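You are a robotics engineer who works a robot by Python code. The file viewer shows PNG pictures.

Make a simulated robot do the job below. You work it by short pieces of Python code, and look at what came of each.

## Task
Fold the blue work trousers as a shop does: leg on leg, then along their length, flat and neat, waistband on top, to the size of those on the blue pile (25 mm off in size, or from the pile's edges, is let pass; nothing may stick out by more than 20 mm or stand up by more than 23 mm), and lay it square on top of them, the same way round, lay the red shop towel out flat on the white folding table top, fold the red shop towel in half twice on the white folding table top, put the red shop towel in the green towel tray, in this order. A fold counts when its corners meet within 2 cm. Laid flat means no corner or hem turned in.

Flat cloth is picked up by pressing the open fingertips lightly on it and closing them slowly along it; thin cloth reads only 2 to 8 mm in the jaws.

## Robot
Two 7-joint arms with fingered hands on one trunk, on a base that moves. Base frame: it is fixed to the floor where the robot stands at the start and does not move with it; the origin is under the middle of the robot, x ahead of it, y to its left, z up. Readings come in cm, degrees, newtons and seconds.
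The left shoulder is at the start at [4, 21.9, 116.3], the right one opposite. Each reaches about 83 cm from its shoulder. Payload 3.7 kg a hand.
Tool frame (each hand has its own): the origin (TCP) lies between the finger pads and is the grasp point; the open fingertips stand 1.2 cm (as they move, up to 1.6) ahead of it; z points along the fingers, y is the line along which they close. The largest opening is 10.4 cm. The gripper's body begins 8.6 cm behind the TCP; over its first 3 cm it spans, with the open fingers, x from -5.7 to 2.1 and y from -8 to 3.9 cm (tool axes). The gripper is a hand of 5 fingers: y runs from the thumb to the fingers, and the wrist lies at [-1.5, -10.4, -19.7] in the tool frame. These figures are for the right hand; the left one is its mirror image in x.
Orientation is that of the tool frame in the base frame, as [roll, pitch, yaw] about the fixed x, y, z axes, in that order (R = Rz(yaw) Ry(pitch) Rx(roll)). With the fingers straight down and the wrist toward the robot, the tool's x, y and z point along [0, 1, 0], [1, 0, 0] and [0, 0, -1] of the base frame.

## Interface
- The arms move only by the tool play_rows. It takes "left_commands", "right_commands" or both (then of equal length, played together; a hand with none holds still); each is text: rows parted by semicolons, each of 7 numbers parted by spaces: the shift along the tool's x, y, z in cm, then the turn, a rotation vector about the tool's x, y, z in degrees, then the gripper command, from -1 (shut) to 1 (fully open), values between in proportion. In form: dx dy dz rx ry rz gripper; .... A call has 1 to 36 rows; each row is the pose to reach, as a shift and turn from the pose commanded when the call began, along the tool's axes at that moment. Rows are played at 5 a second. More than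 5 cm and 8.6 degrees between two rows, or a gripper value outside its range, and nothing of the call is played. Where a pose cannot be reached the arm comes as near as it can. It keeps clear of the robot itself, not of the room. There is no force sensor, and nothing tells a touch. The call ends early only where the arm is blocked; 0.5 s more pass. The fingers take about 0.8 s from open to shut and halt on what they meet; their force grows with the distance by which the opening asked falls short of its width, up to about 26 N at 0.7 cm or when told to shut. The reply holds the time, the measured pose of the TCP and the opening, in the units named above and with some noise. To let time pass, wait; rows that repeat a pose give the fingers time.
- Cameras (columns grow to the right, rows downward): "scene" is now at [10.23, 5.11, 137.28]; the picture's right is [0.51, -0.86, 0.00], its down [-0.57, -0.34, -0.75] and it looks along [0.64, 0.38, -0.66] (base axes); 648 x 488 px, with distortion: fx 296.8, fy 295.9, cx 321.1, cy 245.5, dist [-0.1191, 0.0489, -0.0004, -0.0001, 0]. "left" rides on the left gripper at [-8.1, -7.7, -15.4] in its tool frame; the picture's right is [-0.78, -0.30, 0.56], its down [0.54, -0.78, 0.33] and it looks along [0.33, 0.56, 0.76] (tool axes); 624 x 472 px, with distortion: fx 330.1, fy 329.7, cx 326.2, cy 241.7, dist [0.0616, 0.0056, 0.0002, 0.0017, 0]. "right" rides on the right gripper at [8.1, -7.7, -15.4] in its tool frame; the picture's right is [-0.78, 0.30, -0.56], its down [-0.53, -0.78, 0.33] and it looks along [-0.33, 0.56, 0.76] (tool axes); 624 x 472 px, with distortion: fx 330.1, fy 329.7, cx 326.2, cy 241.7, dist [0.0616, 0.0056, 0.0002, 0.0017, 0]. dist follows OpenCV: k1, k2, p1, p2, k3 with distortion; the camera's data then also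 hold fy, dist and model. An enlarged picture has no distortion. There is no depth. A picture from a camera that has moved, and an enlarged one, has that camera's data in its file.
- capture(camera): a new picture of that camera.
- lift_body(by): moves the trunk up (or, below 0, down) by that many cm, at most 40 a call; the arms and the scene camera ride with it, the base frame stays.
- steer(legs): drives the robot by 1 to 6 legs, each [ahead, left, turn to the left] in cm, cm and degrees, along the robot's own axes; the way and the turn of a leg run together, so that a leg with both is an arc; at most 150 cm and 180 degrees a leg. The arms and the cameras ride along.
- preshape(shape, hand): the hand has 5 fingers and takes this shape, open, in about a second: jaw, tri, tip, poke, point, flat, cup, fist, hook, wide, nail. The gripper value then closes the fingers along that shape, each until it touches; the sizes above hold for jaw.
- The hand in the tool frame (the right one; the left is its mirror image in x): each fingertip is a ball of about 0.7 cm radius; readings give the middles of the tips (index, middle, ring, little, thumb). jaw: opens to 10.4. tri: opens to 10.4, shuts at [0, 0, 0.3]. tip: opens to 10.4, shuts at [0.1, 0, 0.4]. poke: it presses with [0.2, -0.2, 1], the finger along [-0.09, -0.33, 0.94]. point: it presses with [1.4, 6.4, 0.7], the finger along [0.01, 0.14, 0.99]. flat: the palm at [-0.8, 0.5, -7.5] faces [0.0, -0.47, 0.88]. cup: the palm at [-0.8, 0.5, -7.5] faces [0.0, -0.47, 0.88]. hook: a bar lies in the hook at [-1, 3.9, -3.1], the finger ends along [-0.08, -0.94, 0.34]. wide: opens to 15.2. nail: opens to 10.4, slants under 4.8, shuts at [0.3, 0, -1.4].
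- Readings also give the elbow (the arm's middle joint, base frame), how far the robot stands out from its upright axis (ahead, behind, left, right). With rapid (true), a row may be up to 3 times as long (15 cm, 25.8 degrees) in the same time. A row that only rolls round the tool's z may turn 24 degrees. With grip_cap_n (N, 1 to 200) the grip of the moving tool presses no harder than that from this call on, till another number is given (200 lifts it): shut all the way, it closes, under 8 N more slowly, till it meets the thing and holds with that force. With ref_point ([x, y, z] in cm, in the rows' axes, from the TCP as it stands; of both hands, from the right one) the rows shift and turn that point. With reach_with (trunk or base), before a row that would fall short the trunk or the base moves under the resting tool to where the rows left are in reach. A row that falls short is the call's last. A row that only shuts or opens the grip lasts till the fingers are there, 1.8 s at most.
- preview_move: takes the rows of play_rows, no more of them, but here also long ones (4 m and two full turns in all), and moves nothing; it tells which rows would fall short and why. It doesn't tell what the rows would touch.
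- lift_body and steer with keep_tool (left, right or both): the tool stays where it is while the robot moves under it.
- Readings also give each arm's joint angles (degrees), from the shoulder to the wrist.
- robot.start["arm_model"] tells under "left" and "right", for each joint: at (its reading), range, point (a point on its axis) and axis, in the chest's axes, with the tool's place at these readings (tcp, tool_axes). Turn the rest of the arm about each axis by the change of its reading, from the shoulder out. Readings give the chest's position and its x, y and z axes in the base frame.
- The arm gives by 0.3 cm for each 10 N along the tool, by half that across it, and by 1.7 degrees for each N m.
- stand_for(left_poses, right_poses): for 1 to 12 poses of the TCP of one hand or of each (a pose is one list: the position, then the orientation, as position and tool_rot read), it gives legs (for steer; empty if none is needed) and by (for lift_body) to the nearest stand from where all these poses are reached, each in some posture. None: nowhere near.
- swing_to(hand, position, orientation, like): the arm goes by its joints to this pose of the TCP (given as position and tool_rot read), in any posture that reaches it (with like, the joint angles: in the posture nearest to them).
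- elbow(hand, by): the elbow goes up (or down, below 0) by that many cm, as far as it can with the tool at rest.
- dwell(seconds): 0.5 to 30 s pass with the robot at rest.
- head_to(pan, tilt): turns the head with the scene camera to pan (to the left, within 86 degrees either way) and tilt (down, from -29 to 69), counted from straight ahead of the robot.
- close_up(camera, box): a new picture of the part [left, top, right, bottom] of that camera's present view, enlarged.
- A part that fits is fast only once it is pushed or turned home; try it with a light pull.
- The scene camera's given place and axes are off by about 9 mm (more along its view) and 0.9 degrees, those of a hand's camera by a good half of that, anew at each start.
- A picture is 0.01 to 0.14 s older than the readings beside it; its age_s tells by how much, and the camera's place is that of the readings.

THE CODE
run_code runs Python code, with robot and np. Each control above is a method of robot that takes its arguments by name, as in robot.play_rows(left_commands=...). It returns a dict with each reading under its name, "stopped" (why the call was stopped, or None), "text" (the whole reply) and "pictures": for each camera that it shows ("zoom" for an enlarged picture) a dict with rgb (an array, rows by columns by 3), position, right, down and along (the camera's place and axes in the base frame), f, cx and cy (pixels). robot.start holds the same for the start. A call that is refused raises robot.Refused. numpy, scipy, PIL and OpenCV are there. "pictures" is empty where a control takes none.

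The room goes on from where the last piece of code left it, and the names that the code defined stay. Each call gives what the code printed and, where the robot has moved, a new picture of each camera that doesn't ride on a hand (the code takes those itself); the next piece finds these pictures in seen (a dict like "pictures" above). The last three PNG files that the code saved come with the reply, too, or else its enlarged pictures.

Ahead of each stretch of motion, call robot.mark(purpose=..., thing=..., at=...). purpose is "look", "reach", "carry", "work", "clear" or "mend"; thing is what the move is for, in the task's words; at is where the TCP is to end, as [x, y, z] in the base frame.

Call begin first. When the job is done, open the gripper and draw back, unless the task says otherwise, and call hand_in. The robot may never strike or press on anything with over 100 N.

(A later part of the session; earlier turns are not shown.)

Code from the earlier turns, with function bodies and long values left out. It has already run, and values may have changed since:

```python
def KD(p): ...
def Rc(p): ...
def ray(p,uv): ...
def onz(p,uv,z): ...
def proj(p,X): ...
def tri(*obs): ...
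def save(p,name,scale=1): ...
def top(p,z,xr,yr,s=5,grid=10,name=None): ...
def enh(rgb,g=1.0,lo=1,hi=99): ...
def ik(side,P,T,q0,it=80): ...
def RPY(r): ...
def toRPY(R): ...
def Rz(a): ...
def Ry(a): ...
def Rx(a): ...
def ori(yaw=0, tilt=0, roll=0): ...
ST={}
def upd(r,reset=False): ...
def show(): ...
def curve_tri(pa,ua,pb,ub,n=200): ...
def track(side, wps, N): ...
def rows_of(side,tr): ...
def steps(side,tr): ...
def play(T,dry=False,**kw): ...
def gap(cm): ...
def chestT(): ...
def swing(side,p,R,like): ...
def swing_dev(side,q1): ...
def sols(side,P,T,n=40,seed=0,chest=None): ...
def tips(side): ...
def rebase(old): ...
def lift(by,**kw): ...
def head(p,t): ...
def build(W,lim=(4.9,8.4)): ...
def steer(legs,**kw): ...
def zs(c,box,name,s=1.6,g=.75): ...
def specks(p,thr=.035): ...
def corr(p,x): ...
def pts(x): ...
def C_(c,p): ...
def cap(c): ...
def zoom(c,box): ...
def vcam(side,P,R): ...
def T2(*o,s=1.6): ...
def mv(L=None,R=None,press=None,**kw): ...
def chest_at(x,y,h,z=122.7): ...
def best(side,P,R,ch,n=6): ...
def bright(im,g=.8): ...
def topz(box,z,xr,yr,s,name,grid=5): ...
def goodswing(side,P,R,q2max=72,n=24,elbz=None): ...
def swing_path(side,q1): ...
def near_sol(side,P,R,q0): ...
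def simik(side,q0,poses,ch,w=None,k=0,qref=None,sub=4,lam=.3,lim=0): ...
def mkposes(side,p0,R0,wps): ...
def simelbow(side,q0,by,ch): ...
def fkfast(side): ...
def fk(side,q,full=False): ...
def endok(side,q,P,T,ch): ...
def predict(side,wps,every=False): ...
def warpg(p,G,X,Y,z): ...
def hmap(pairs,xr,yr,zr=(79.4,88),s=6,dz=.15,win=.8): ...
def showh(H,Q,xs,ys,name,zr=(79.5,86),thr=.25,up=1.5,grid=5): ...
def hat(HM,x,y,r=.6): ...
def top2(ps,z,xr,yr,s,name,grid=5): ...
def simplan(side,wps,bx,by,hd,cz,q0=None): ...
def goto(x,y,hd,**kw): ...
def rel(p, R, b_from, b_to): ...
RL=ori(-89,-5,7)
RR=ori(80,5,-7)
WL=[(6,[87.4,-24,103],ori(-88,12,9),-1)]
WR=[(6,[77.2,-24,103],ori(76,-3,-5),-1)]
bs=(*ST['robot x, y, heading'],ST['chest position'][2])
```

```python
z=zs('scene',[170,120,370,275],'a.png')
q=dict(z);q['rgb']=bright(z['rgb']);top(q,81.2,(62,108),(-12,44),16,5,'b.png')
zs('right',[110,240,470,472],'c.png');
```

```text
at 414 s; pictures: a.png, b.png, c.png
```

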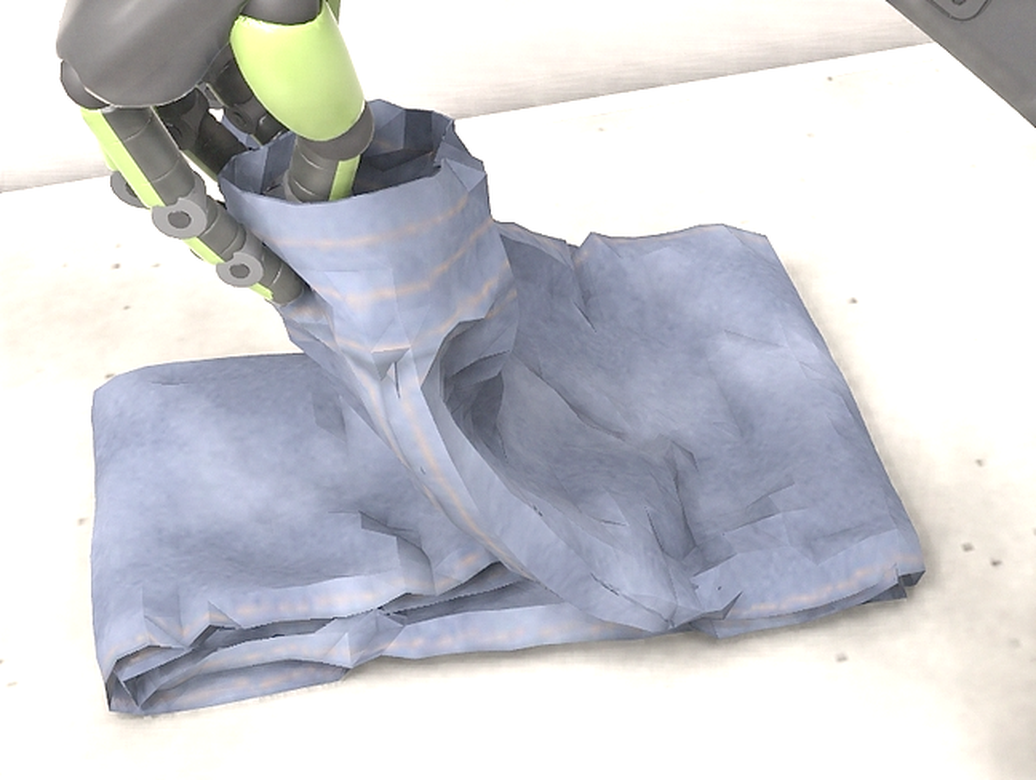

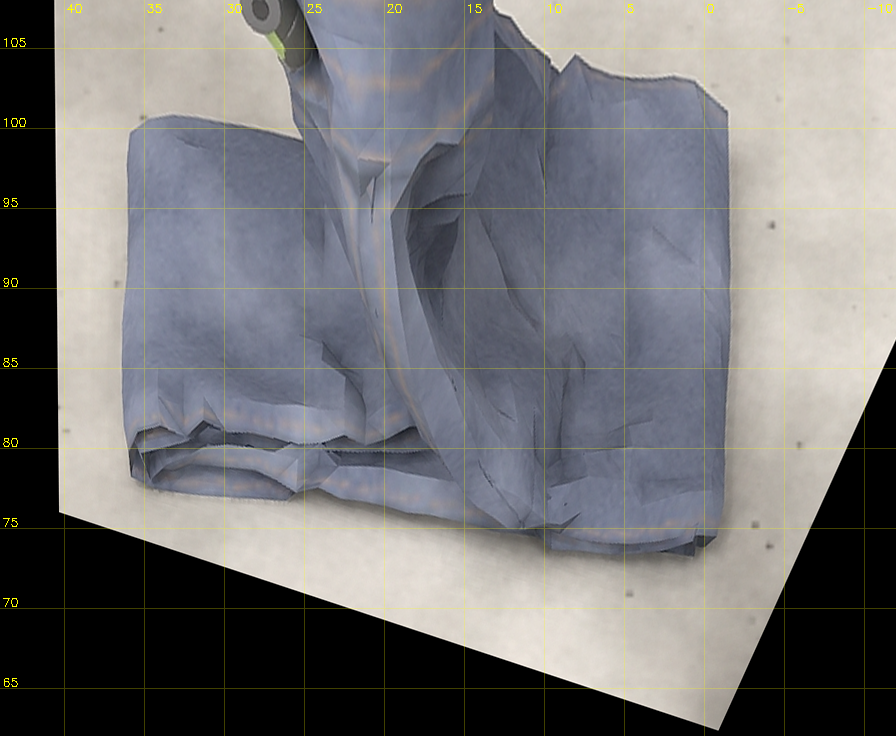

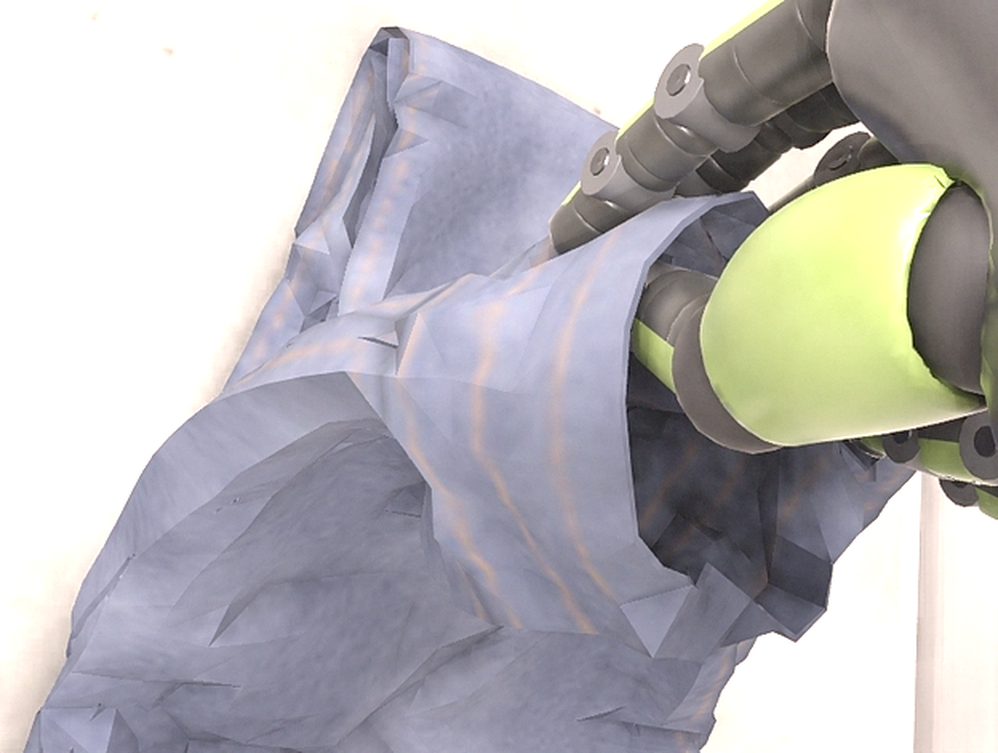

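```python
bs=np.array((*ST['robot x, y, heading'],ST['chest position'][2]))
for dy in (0,8):
  for yaw in (74,60):
    for tl in (-10,-20,-30):
      for rl in (-8,-18):
        W=[(8,[78.5,33,86.5],ori(yaw,tl,rl),-1),(12,[78.5,40,87.5],ori(yaw,tl,rl),-1)]
        e,m,q,Q=simplan('right',W,*(bs+[0,dy,0,0]));print(dy,yaw,tl,rl,round(e,1),m.min(),Q[7].round(),q)
  print(simplan('left',[(8,[88.7,33,86.5],ori(-88,32,9),-1),(12,[88.7,40,87.5],ori(-88,32,9),-1)],*(bs+[0,dy,0,0]))[:3])
```

```text
0 74 -10 -8 8.7 0.0 [ 74. -16. -71.  51.  67. -71. -26.] [ 79. -23. -72.  33.  70. -67. -29.]
0 74 -10 -18 4.9 0.0 [ 73. -13. -75.  62.  58. -68. -20.] [ 76. -23. -75.  45.  60. -65. -22.]
0 74 -20 -8 9.3 0.0 [ 79. -23. -73.  36.  69. -76. -30.] [ 78. -19. -80.  61.  69. -80. -10.]
0 74 -20 -18 12.5 0.0 [ 78. -21. -78.  50.  61. -74. -24.] [ 81. -23. -80.  35.  65. -71. -25.]
0 74 -30 -8 126.2 0.0 [ 81. -23. -79.  42.  69. -85. -24.] [  63.  147.  -39.    2.   25. -115. -172.]
0 74 -30 -18 19.1 0.0 [ 81. -23. -81.  35.  64. -79. -30.] [ 80. -10. -88.  91.  62. -94.   4.]
0 60 -10 -8 8.1 0.0 [ 74. -16. -73.  55.  60. -71.  -7.] [ 78. -23. -74.  37.  63. -67.  -9.]
0 60 -10 -18 6.9 0.0 [ 74. -15. -77.  62.  52. -71.  -3.] [ 77. -23. -78.  45.  53. -67.  -4.]
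0 60 -20 -8 9.9 0.0 [ 79. -23. -75.  37.  65. -76. -14.] [ 78. -18. -81.  65.  65. -82.   7.]
0 60 -20 -18 12.4 0.0 [ 78. -23. -79.  47.  57. -76. -10.] [ 82. -23. -82.  38.  61. -75.  -8.]
0 60 -30 -8 111.2 0.0 [ 81. -23. -79.  43.  67. -87.  -9.] [ -66.  -23. -120.    2. -132. -115.  172.]
0 60 -30 -18 92.5 0.0 [ 82. -23. -82.  32.  62. -81. -16.] [ 170.  -23.  147.    2.  164. -115. -172.]
(0.0, array([82., 60., 75., 50., 27., 43., 77.]), array([ 58.,  49., -53.,  52., 137., -72., -95.]))
8 74 -10 -8 0.0 9.0 [ 72.  -3. -69.  66.  68. -74. -26.] [ 75. -14. -70.  54.  67. -72. -25.]
8 74 -10 -18 0.0 11.0 [ 71.   0. -72.  75.  60. -71. -22.] [ 73. -12. -73.  64.  58. -70. -20.]
8 74 -20 -8 0.4 0.0 [ 76.  -9. -73.  56.  69. -80. -27.] [ 80. -23. -72.  39.  69. -78. -29.]
8 74 -20 -18 0.0 4.0 [ 75.  -6. -76.  67.  61. -77. -24.] [ 78. -19. -76.  53.  61. -76. -24.]
8 74 -30 -8 8.1 0.0 [ 80. -18. -76.  43.  69. -85. -31.] [ 83. -23. -77.  29.  71. -83. -31.]
8 74 -30 -18 5.7 0.0 [ 79. -13. -80.  56.  63. -83. -27.] [ 82. -23. -80.  38.  64. -80. -30.]
8 60 -10 -8 0.0 9.0 [ 72.  -2. -71.  69.  61. -74.  -8.] [ 75. -14. -71.  58.  60. -73.  -7.]
8 60 -10 -18 0.0 10.0 [ 72.  -1. -75.  76.  53. -73.  -5.] [ 74. -13. -75.  65.  51. -73.  -3.]
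8 60 -20 -8 0.5 0.0 [ 76.  -9. -74.  57.  64. -80. -12.] [ 80. -23. -73.  40.  64. -78. -13.]
8 60 -20 -18 0.0 2.0 [ 76.  -8. -77.  66.  57. -79.  -8.] [ 79. -21. -77.  50.  57. -78. -10.]
8 60 -30 -8 8.0 0.0 [ 80. -19. -76.  40.  67. -85. -18.] [ 83. -23. -78.  35.  68. -85. -14.]
8 60 -30 -18 8.7 0.0 [ 80. -16. -80.  52.  61. -84. -14.] [ 83. -23. -81.  33.  62. -82. -17.]
(0.0, array([82., 59., 75., 58., 32., 52., 84.]), array([ 58.,  44., -54.,  60., 132., -61., -88.]))
at 414 s; pictures: none, as the robot has not moved
```

```python
goto(25.7,34.5,-11.1,keep_tool='both');show()
bs=np.array((*ST['robot x, y, heading'],ST['chest position'][2]))
RLe=ori(-88,30,9);RRe=ori(74,-20,-13)
WL=[(5,[88.2,28.0,94.5],ori(-88,22,9),-1),(9,[88.6,31.8,88],RLe,-1)]
WR=[(5,[77.9,28.0,94.5],ori(75,-12,-9),-1),(9,[78.2,31.8,88],RRe,-1)]
print(simplan('left',WL,*bs)[:3],simplan('right',WR,*bs)[:3])
mv(L=WL,R=WR);show()
z=zs('scene',[220,140,440,305],'a.png')
q=dict(z);q['rgb']=bright(z['rgb']);top(q,81.2,(62,108),(-12,44),16,5,'b.png')
save(cap('right'),'c.png',1.6)
```

```text
left [87.25, 21.72, 102.92] [168.0, -9.1, 4.1] gap 0.0 q [91.5, 18.4, -74.8, 60.3, 105.9, -59.6, -41.3] elb [65.71, 57.37, 113.29] cmd [ 87.31  21.65 102.93]
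right [77.14, 21.95, 103.01] [-177.1, 4.9, 166.9] gap 0.06 q [80.6, 17.6, -50.7, 77.5, 86.8, -91.6, -33.5] elb [53.85, -1.72, 108.41] cmd [ 77.12  21.7  103.13]
t 417.0 base [25.79, 34.38, -11.2] chest [26.2, 34.29, 111.94] stopped None
(0.0, array([80., 43., 73., 59., 42., 56., 96.]), array([ 62.,  34., -60.,  64., 122., -50., -76.])) (0.0, array([ 90.,  24.,  76.,  66.,  78.,  24., 139.]), array([ 75.,   1., -71.,  71.,  65., -82., -26.]))
left [88.6, 32.08, 87.89] [149.7, -8.2, 6.7] gap 0.0 q [61.1, 33.7, -58.7, 65.5, 120.2, -49.7, -74.9] elb [61.0, 66.69, 99.62] cmd [88.6 31.8 88. ]
right [78.19, 31.72, 87.8] [-159.7, 12.2, 168.3] gap 0.02 q [73.9, 1.5, -69.5, 72.2, 64.1, -82.9, -26.1] elb [55.76, 7.44, 103.81] cmd [78.2 31.8 88. ]
t 419.9 base [25.79, 34.38, -11.1] chest [26.19, 34.37, 112.09] stopped None
at 420 s; pictures: scene, a.png, b.png, c.png
```

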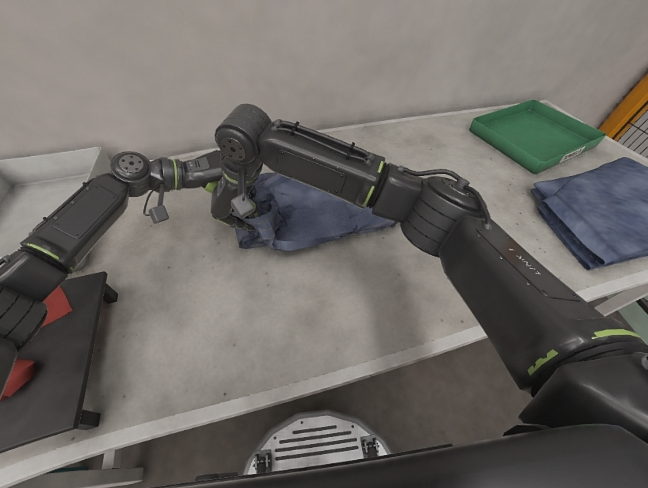

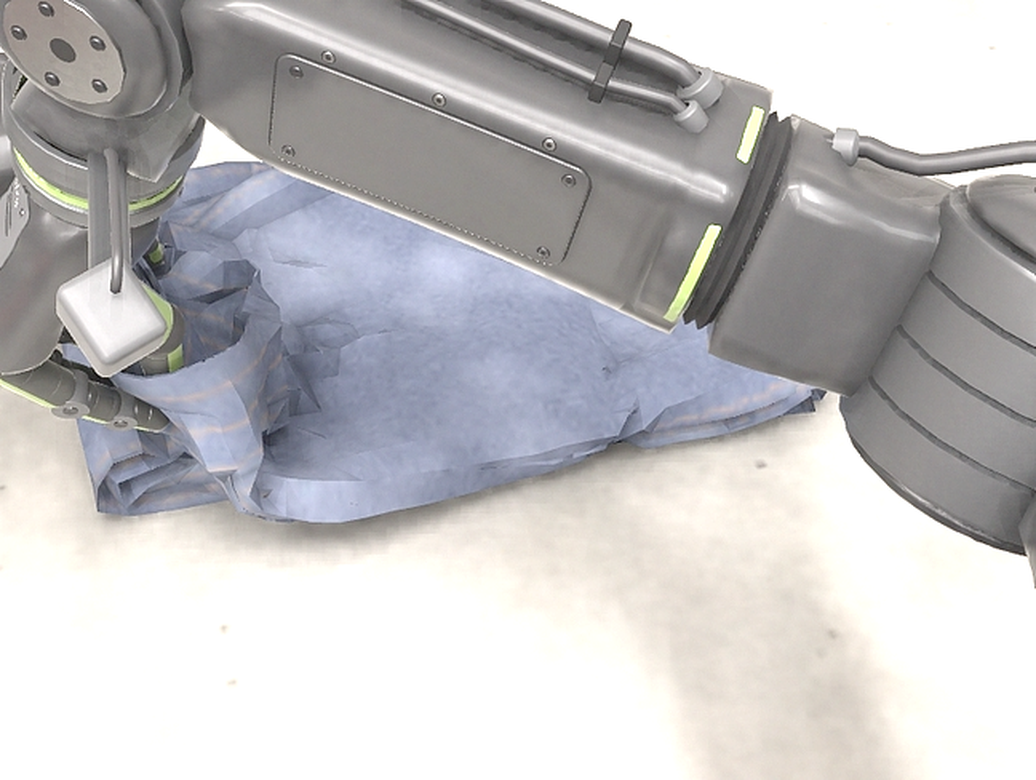

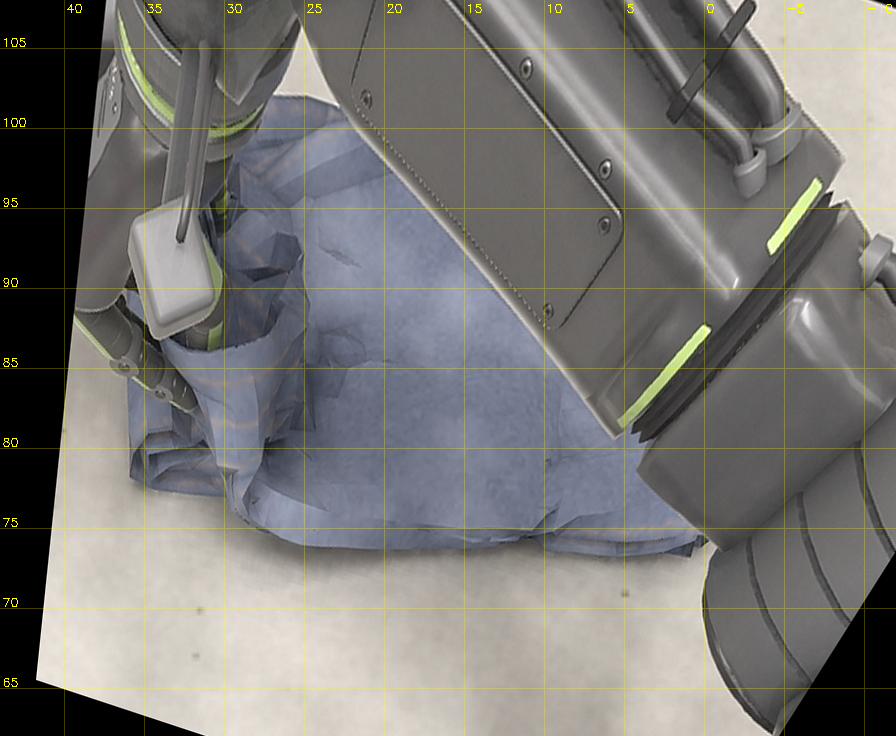

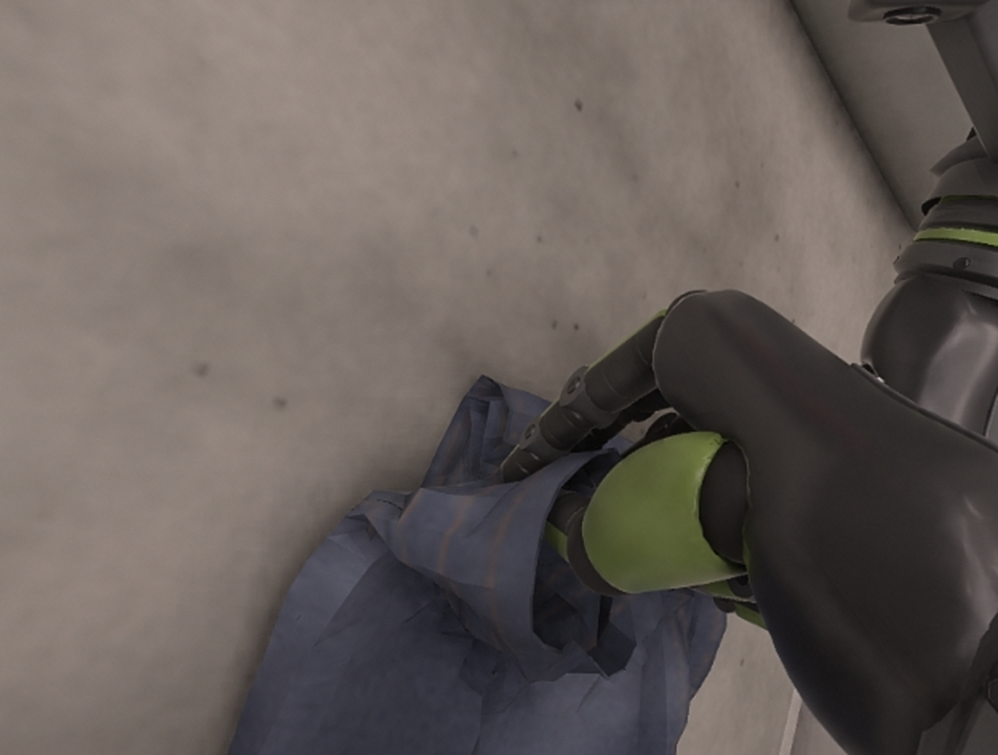

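```python
def elb(side,q,b=None):
    c,C=chestT() if b is None else chest_at(*b);return (C@fk(side,q,True)[2][3]+c).round(1)
RLe=ori(-88,34,9);RRe=ori(74,-29,-14)
WL=[(5,[88.8,34.2,86.3],RLe,-1)];WR=[(5,[78.2,34.2,86.0],RRe,-1)]
for s,W,E in(('left',WL,[(11,[88.8,42,88.5],ori(-88,26,9),0)]),('right',WR,[(11,[78.2,41,86.5],ori(74,-18,-14),0)])):
    e,m,q,Q=simplan(s,W+E,*bs);print(e,m,q,elb(s,Q[4]),elb(s,Q[-1]))
mv(L=WL,R=WR);show()
z=zs('scene',[200,140,420,305],'a.png')
save(cap('left'),'b.png',1.6)
zs('right',[140,220,480,472],'c.png');
```

```text
0.0 [109.  57.  89.  59.  38.  55.  88.] [ 61.  44. -56.  65. 123. -60. -79.] [60.  66.8 98.1] [ 59.2  71.1 101.3]
0.0 [ 94.  10.  72.  57. 100.  29. 145.] [ 74. -13. -72.  59.  60. -77. -24.] [ 56.7  13.  105. ] [ 56.3  15.2 104.3]
left [88.7, 34.15, 86.42] [145.6, -7.2, 7.1] gap 0.0 q [56.7, 33.9, -53.7, 61.6, 125.3, -53.1, -83.1] elb [59.95, 66.96, 98.36] cmd [88.8 34.2 86.3]
right [78.22, 34.29, 86.07] [-150.0, 12.3, 171.2] gap 0.02 q [79.8, -7.6, -81.1, 60.8, 68.1, -82.2, -25.5] elb [56.7, 12.27, 106.92] cmd [78.2 34.2 86. ]
t 421.3 base [25.79, 34.37, -11.2] chest [26.2, 34.4, 112.06] stopped None
at 421 s; pictures: scene, a.png, b.png, c.png
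```

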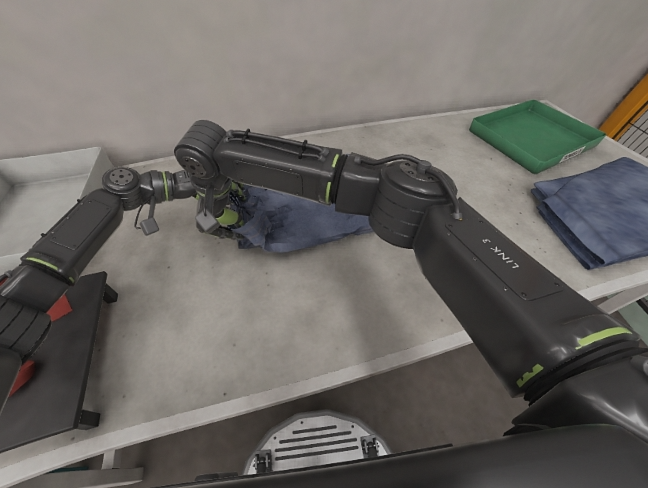

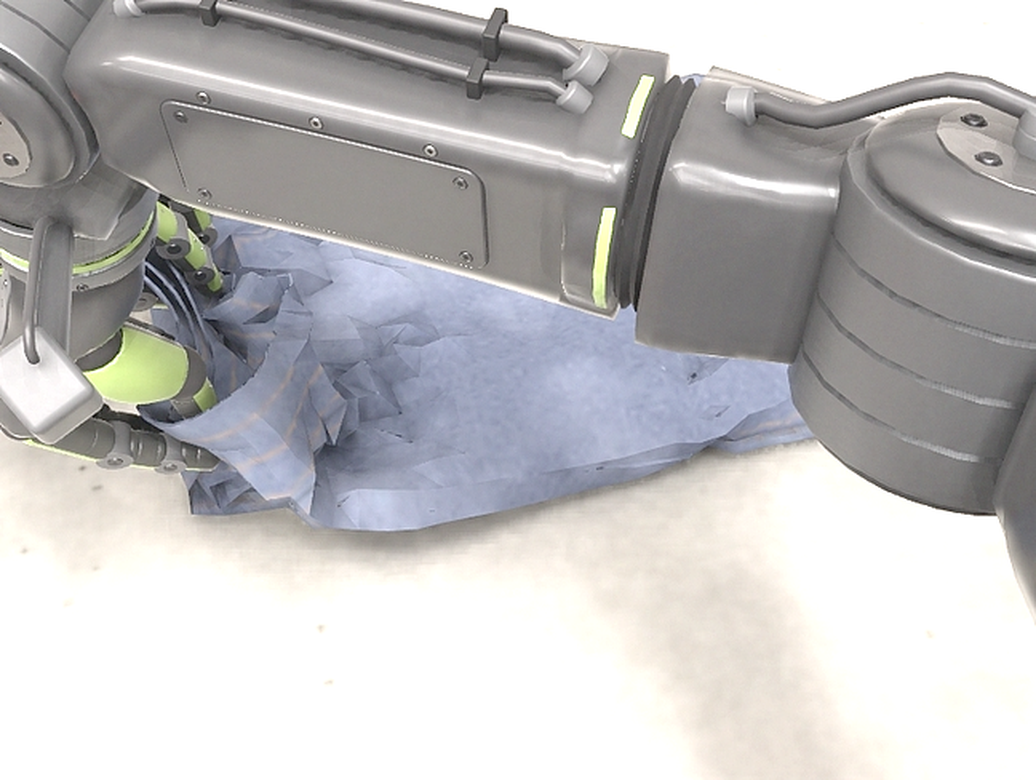

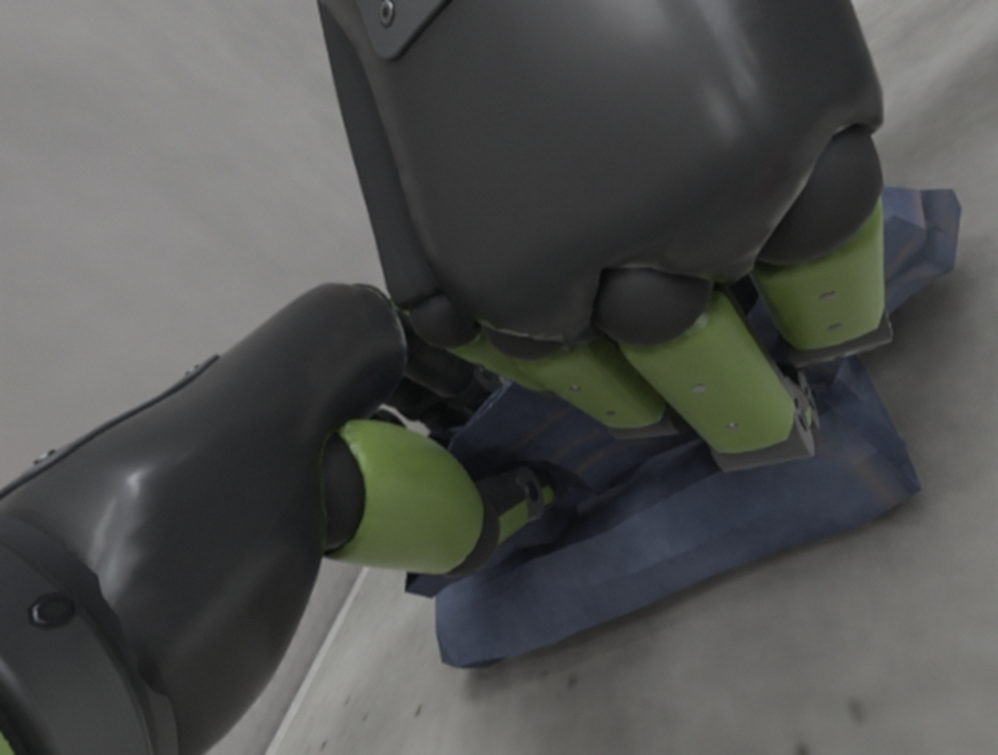

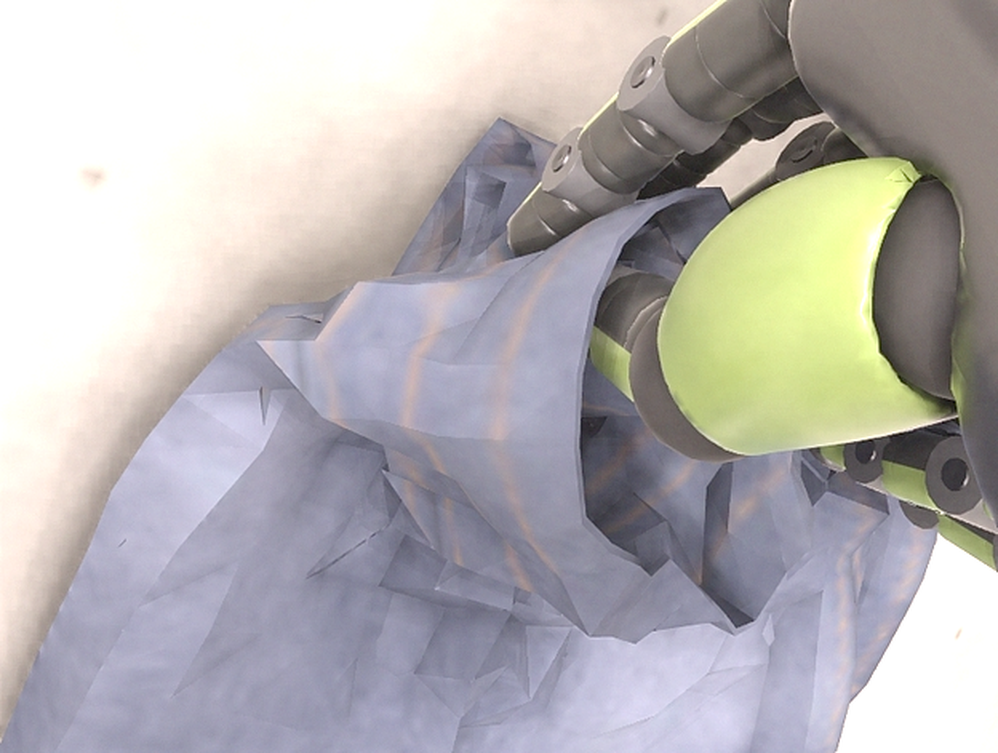

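```python
robot.mark(purpose='clear',thing='blue work trousers',at=[86,48,97])
WL=[(3,[88.8,34.6,86.6],RLe,gap(2.4)),(8,[88.8,42,88.3],ori(-88,27,9),gap(2.4)),(13,[86,48,97],ori(-80,15,9),gap(3))]
WR=[(3,[78.2,34.6,86.3],RRe,gap(2.4)),(8,[78.0,41,87.3],ori(72,-16,-14),gap(2.4)),(13,[70,42,96],ori(55,0,-8),gap(3))]
for s,W in(('left',WL),('right',WR)):
    e,m,q,Q=simplan(s,W,*bs);print(e,m,q,elb(s,Q[7]),elb(s,Q[-1]))
mv(L=WL,R=WR);show()
z=zs('scene',[200,140,420,305],'a.png')
save(cap('left'),'b.png',1.6)
save(cap('right'),'c.png',1.6)
```

```text
0.0 [98. 57. 87. 60. 38. 53. 88.] [ 72.  57. -60.  83. 112. -62. -54.] [ 59.1  71.  100.9] [ 56.6  76.8 107.2]
0.0 [ 90.  11.  66.  48.  96.  33. 146.] [ 78.   1. -71.  96.  58. -79.  21.] [ 56.8  13.7 106. ] [ 56.6   7.4 106. ]
left [86.2, 47.88, 97.01] [164.8, -8.7, 12.2] gap 2.86 q [72.9, 56.7, -61.5, 83.2, 112.1, -60.9, -53.4] elb [56.63, 76.73, 107.18] cmd [86. 48. 97.]
right [70.11, 41.81, 95.94] [179.8, 8.1, 145.1] gap 3.0 q [89.2, 4.6, -82.2, 97.4, 66.4, -67.7, 27.1] elb [56.94, 5.66, 112.19] cmd [70. 42. 96.]
t 425.2 base [25.79, 34.38, -11.1] chest [26.17, 34.57, 112.05] stopped None
at 425 s; pictures: scene, a.png, b.png, c.png
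```

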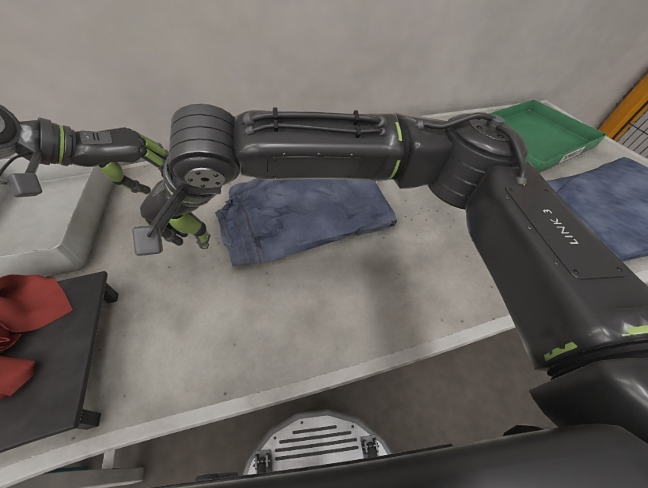

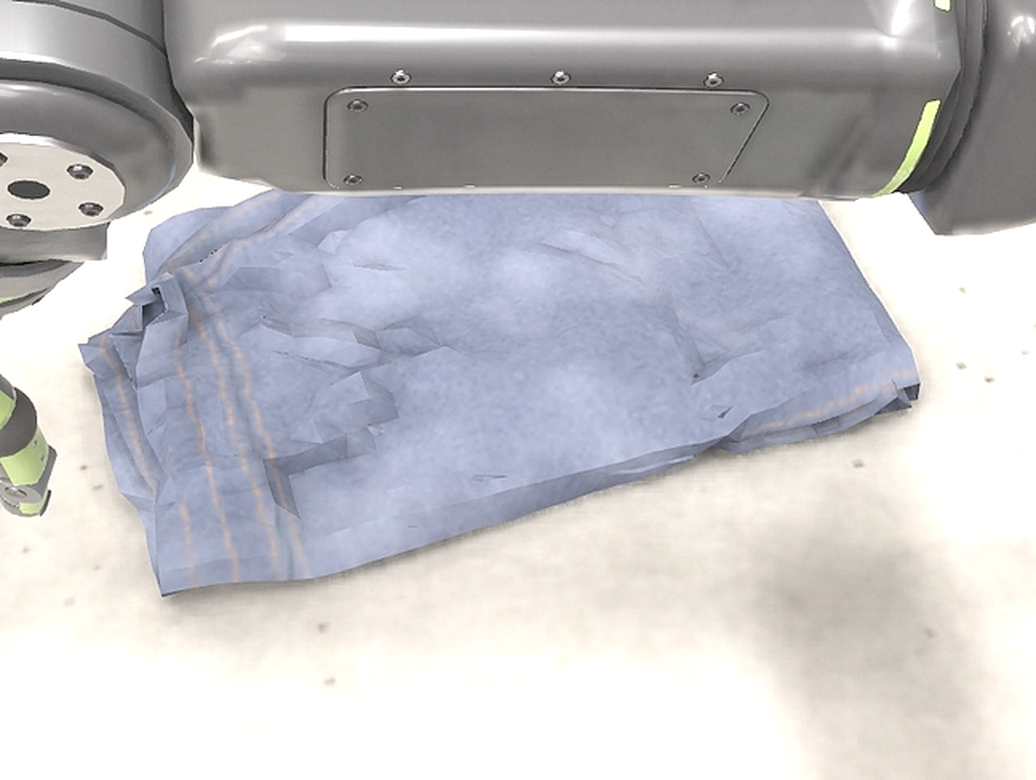

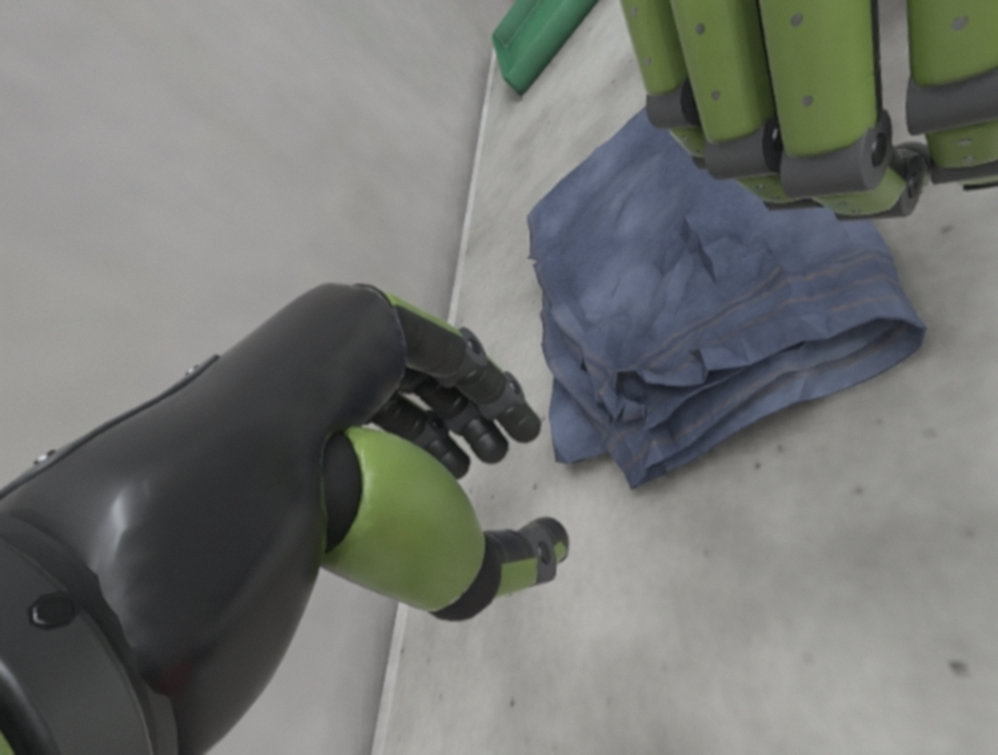

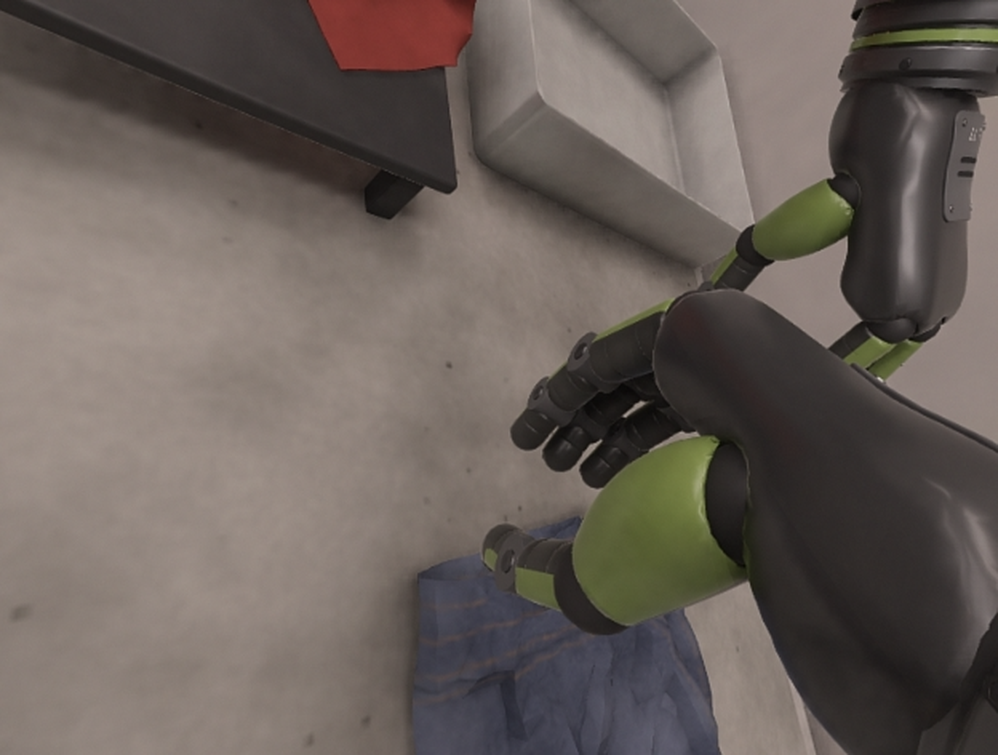

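```python
ZS=zs('scene',[200,160,420,290],'a.png');ZL=zs('left',[310,60,600,320],'b.png');ZR=zoom('right',[230,300,470,472])
q=dict(ZS);q['rgb']=bright(ZS['rgb']);a=top(q,82.5,(66,106),(-6,46),13,5)
q=dict(ZL);q['rgb']=bright(ZL['rgb']);b=top(q,82.5,(66,106),(-6,46),13,5)
save(np.hstack([a,b]),'c.png')
```

```text
at 425 s; pictures: a.png, b.png, c.png
```

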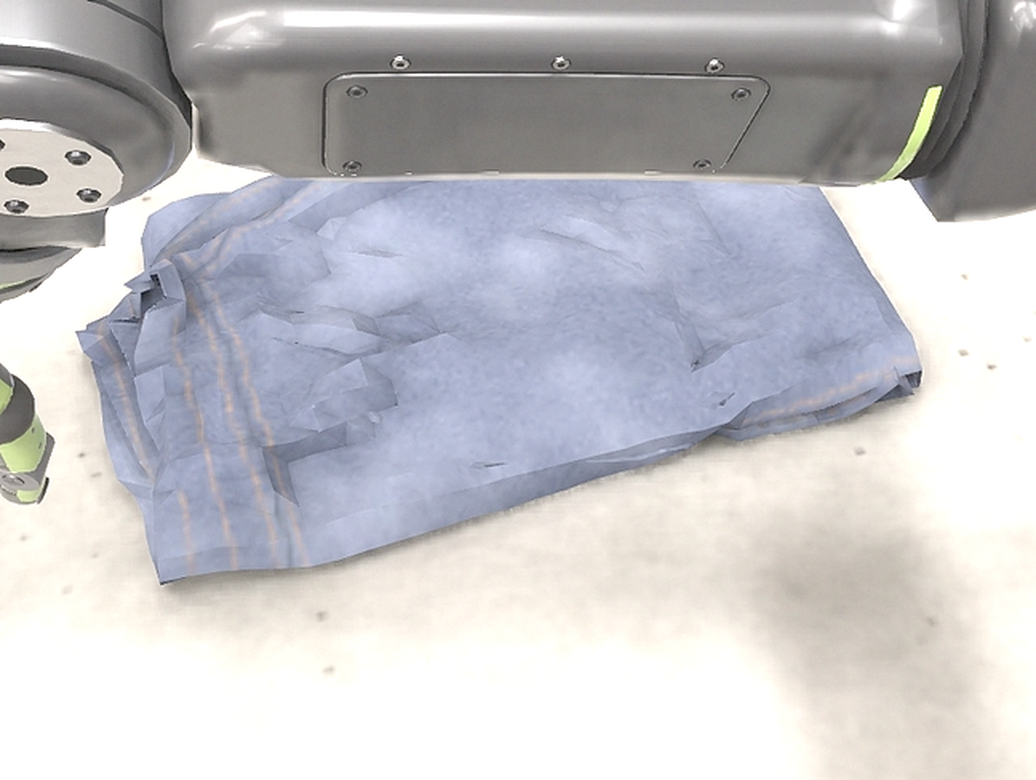

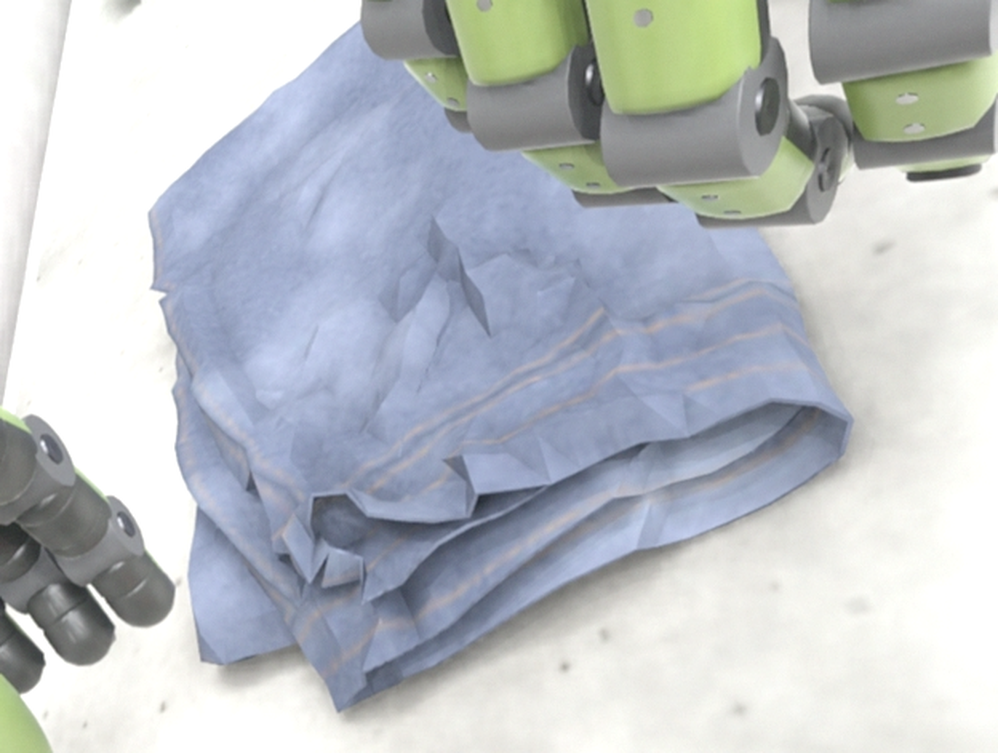

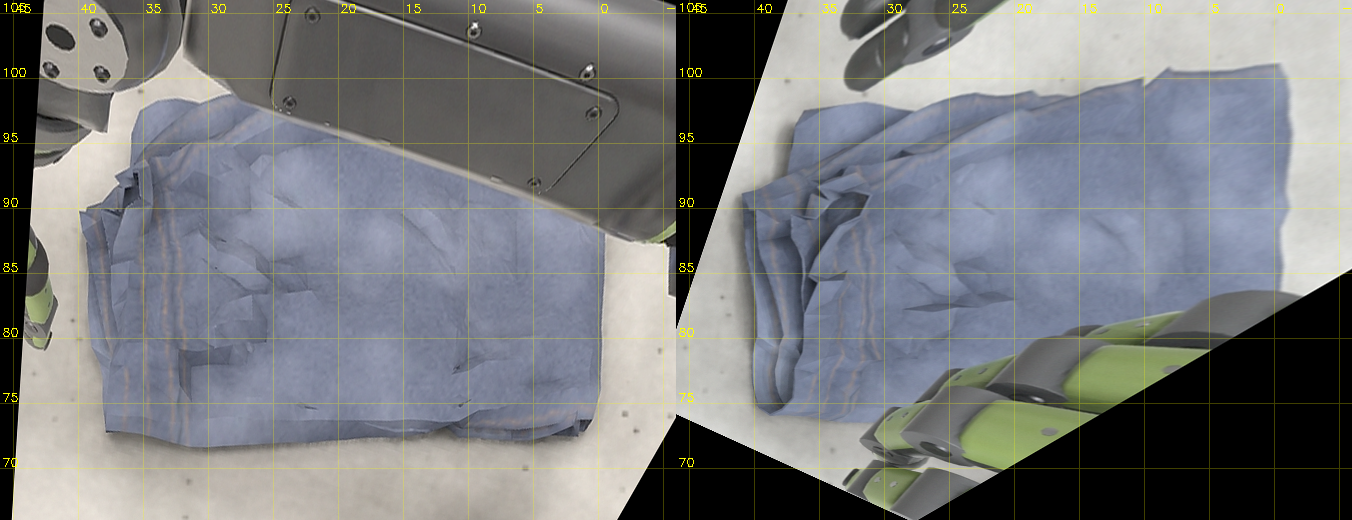

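```python
for n,a,b in (('inner far corner',(77,333),(340,710)),('near corner',(162,583),(850,420)),('kink',(168,262),(348,492)),('kink2',(150,268),(313,496)),('ruffle',(133,378),(475,490)),('knee far',(146,215),(203,660))):
    print(n,T2((ZS,*a),(ZL,*b)))
HM=hmap([(ZS,ZL),(ZR,ZL),(ZS,ZR)],(68,104),(-4,44),s=7,zr=(79.4,89))
showh(*HM,'a.png',zr=(80,88),up=2.4)
```

```text
inner far corner (array([91.8, 40.1, 80.8]), [0.28, 0.28])
near corner (array([74. , 37.9, 81.1]), [0.14, 0.14])
kink (array([88. , 34.7, 86.1]), [0.8, 0.8])
kink2 (array([88.3, 35.3, 86.7]), [0.06, 0.06])
ruffle (array([83.2, 37.1, 85. ]), [0.12, 0.12])
knee far (array([98.3, 35.5, 81.8]), [0.16, 0.16])
at 425 s; pictures: a.png
```

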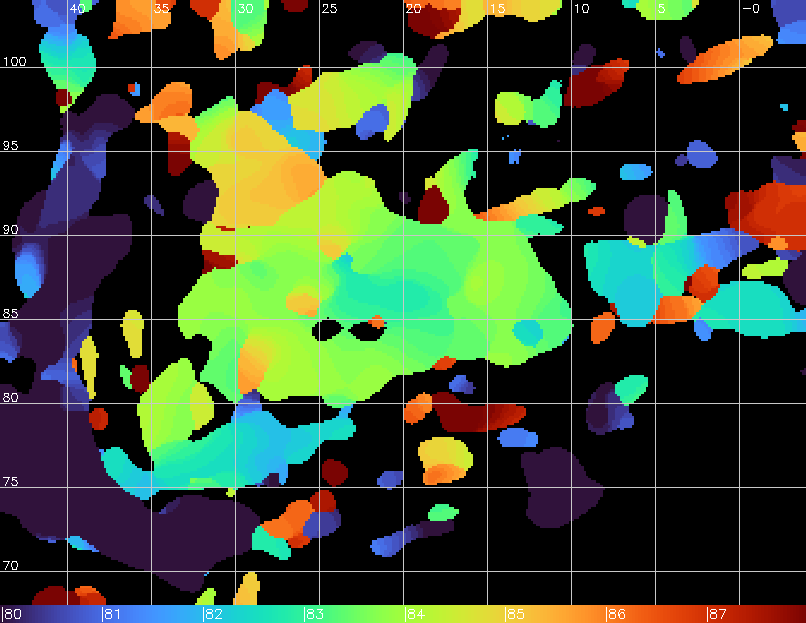

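```python
zs('left',[345,190,465,310],'a.png',g=.6);zs('scene',[205,175,285,235],'b.png',g=.6);zs('right',[250,310,470,472],'c.png',g=.6);
```

```text
at 425 s; pictures: a.png, b.png, c.png
```

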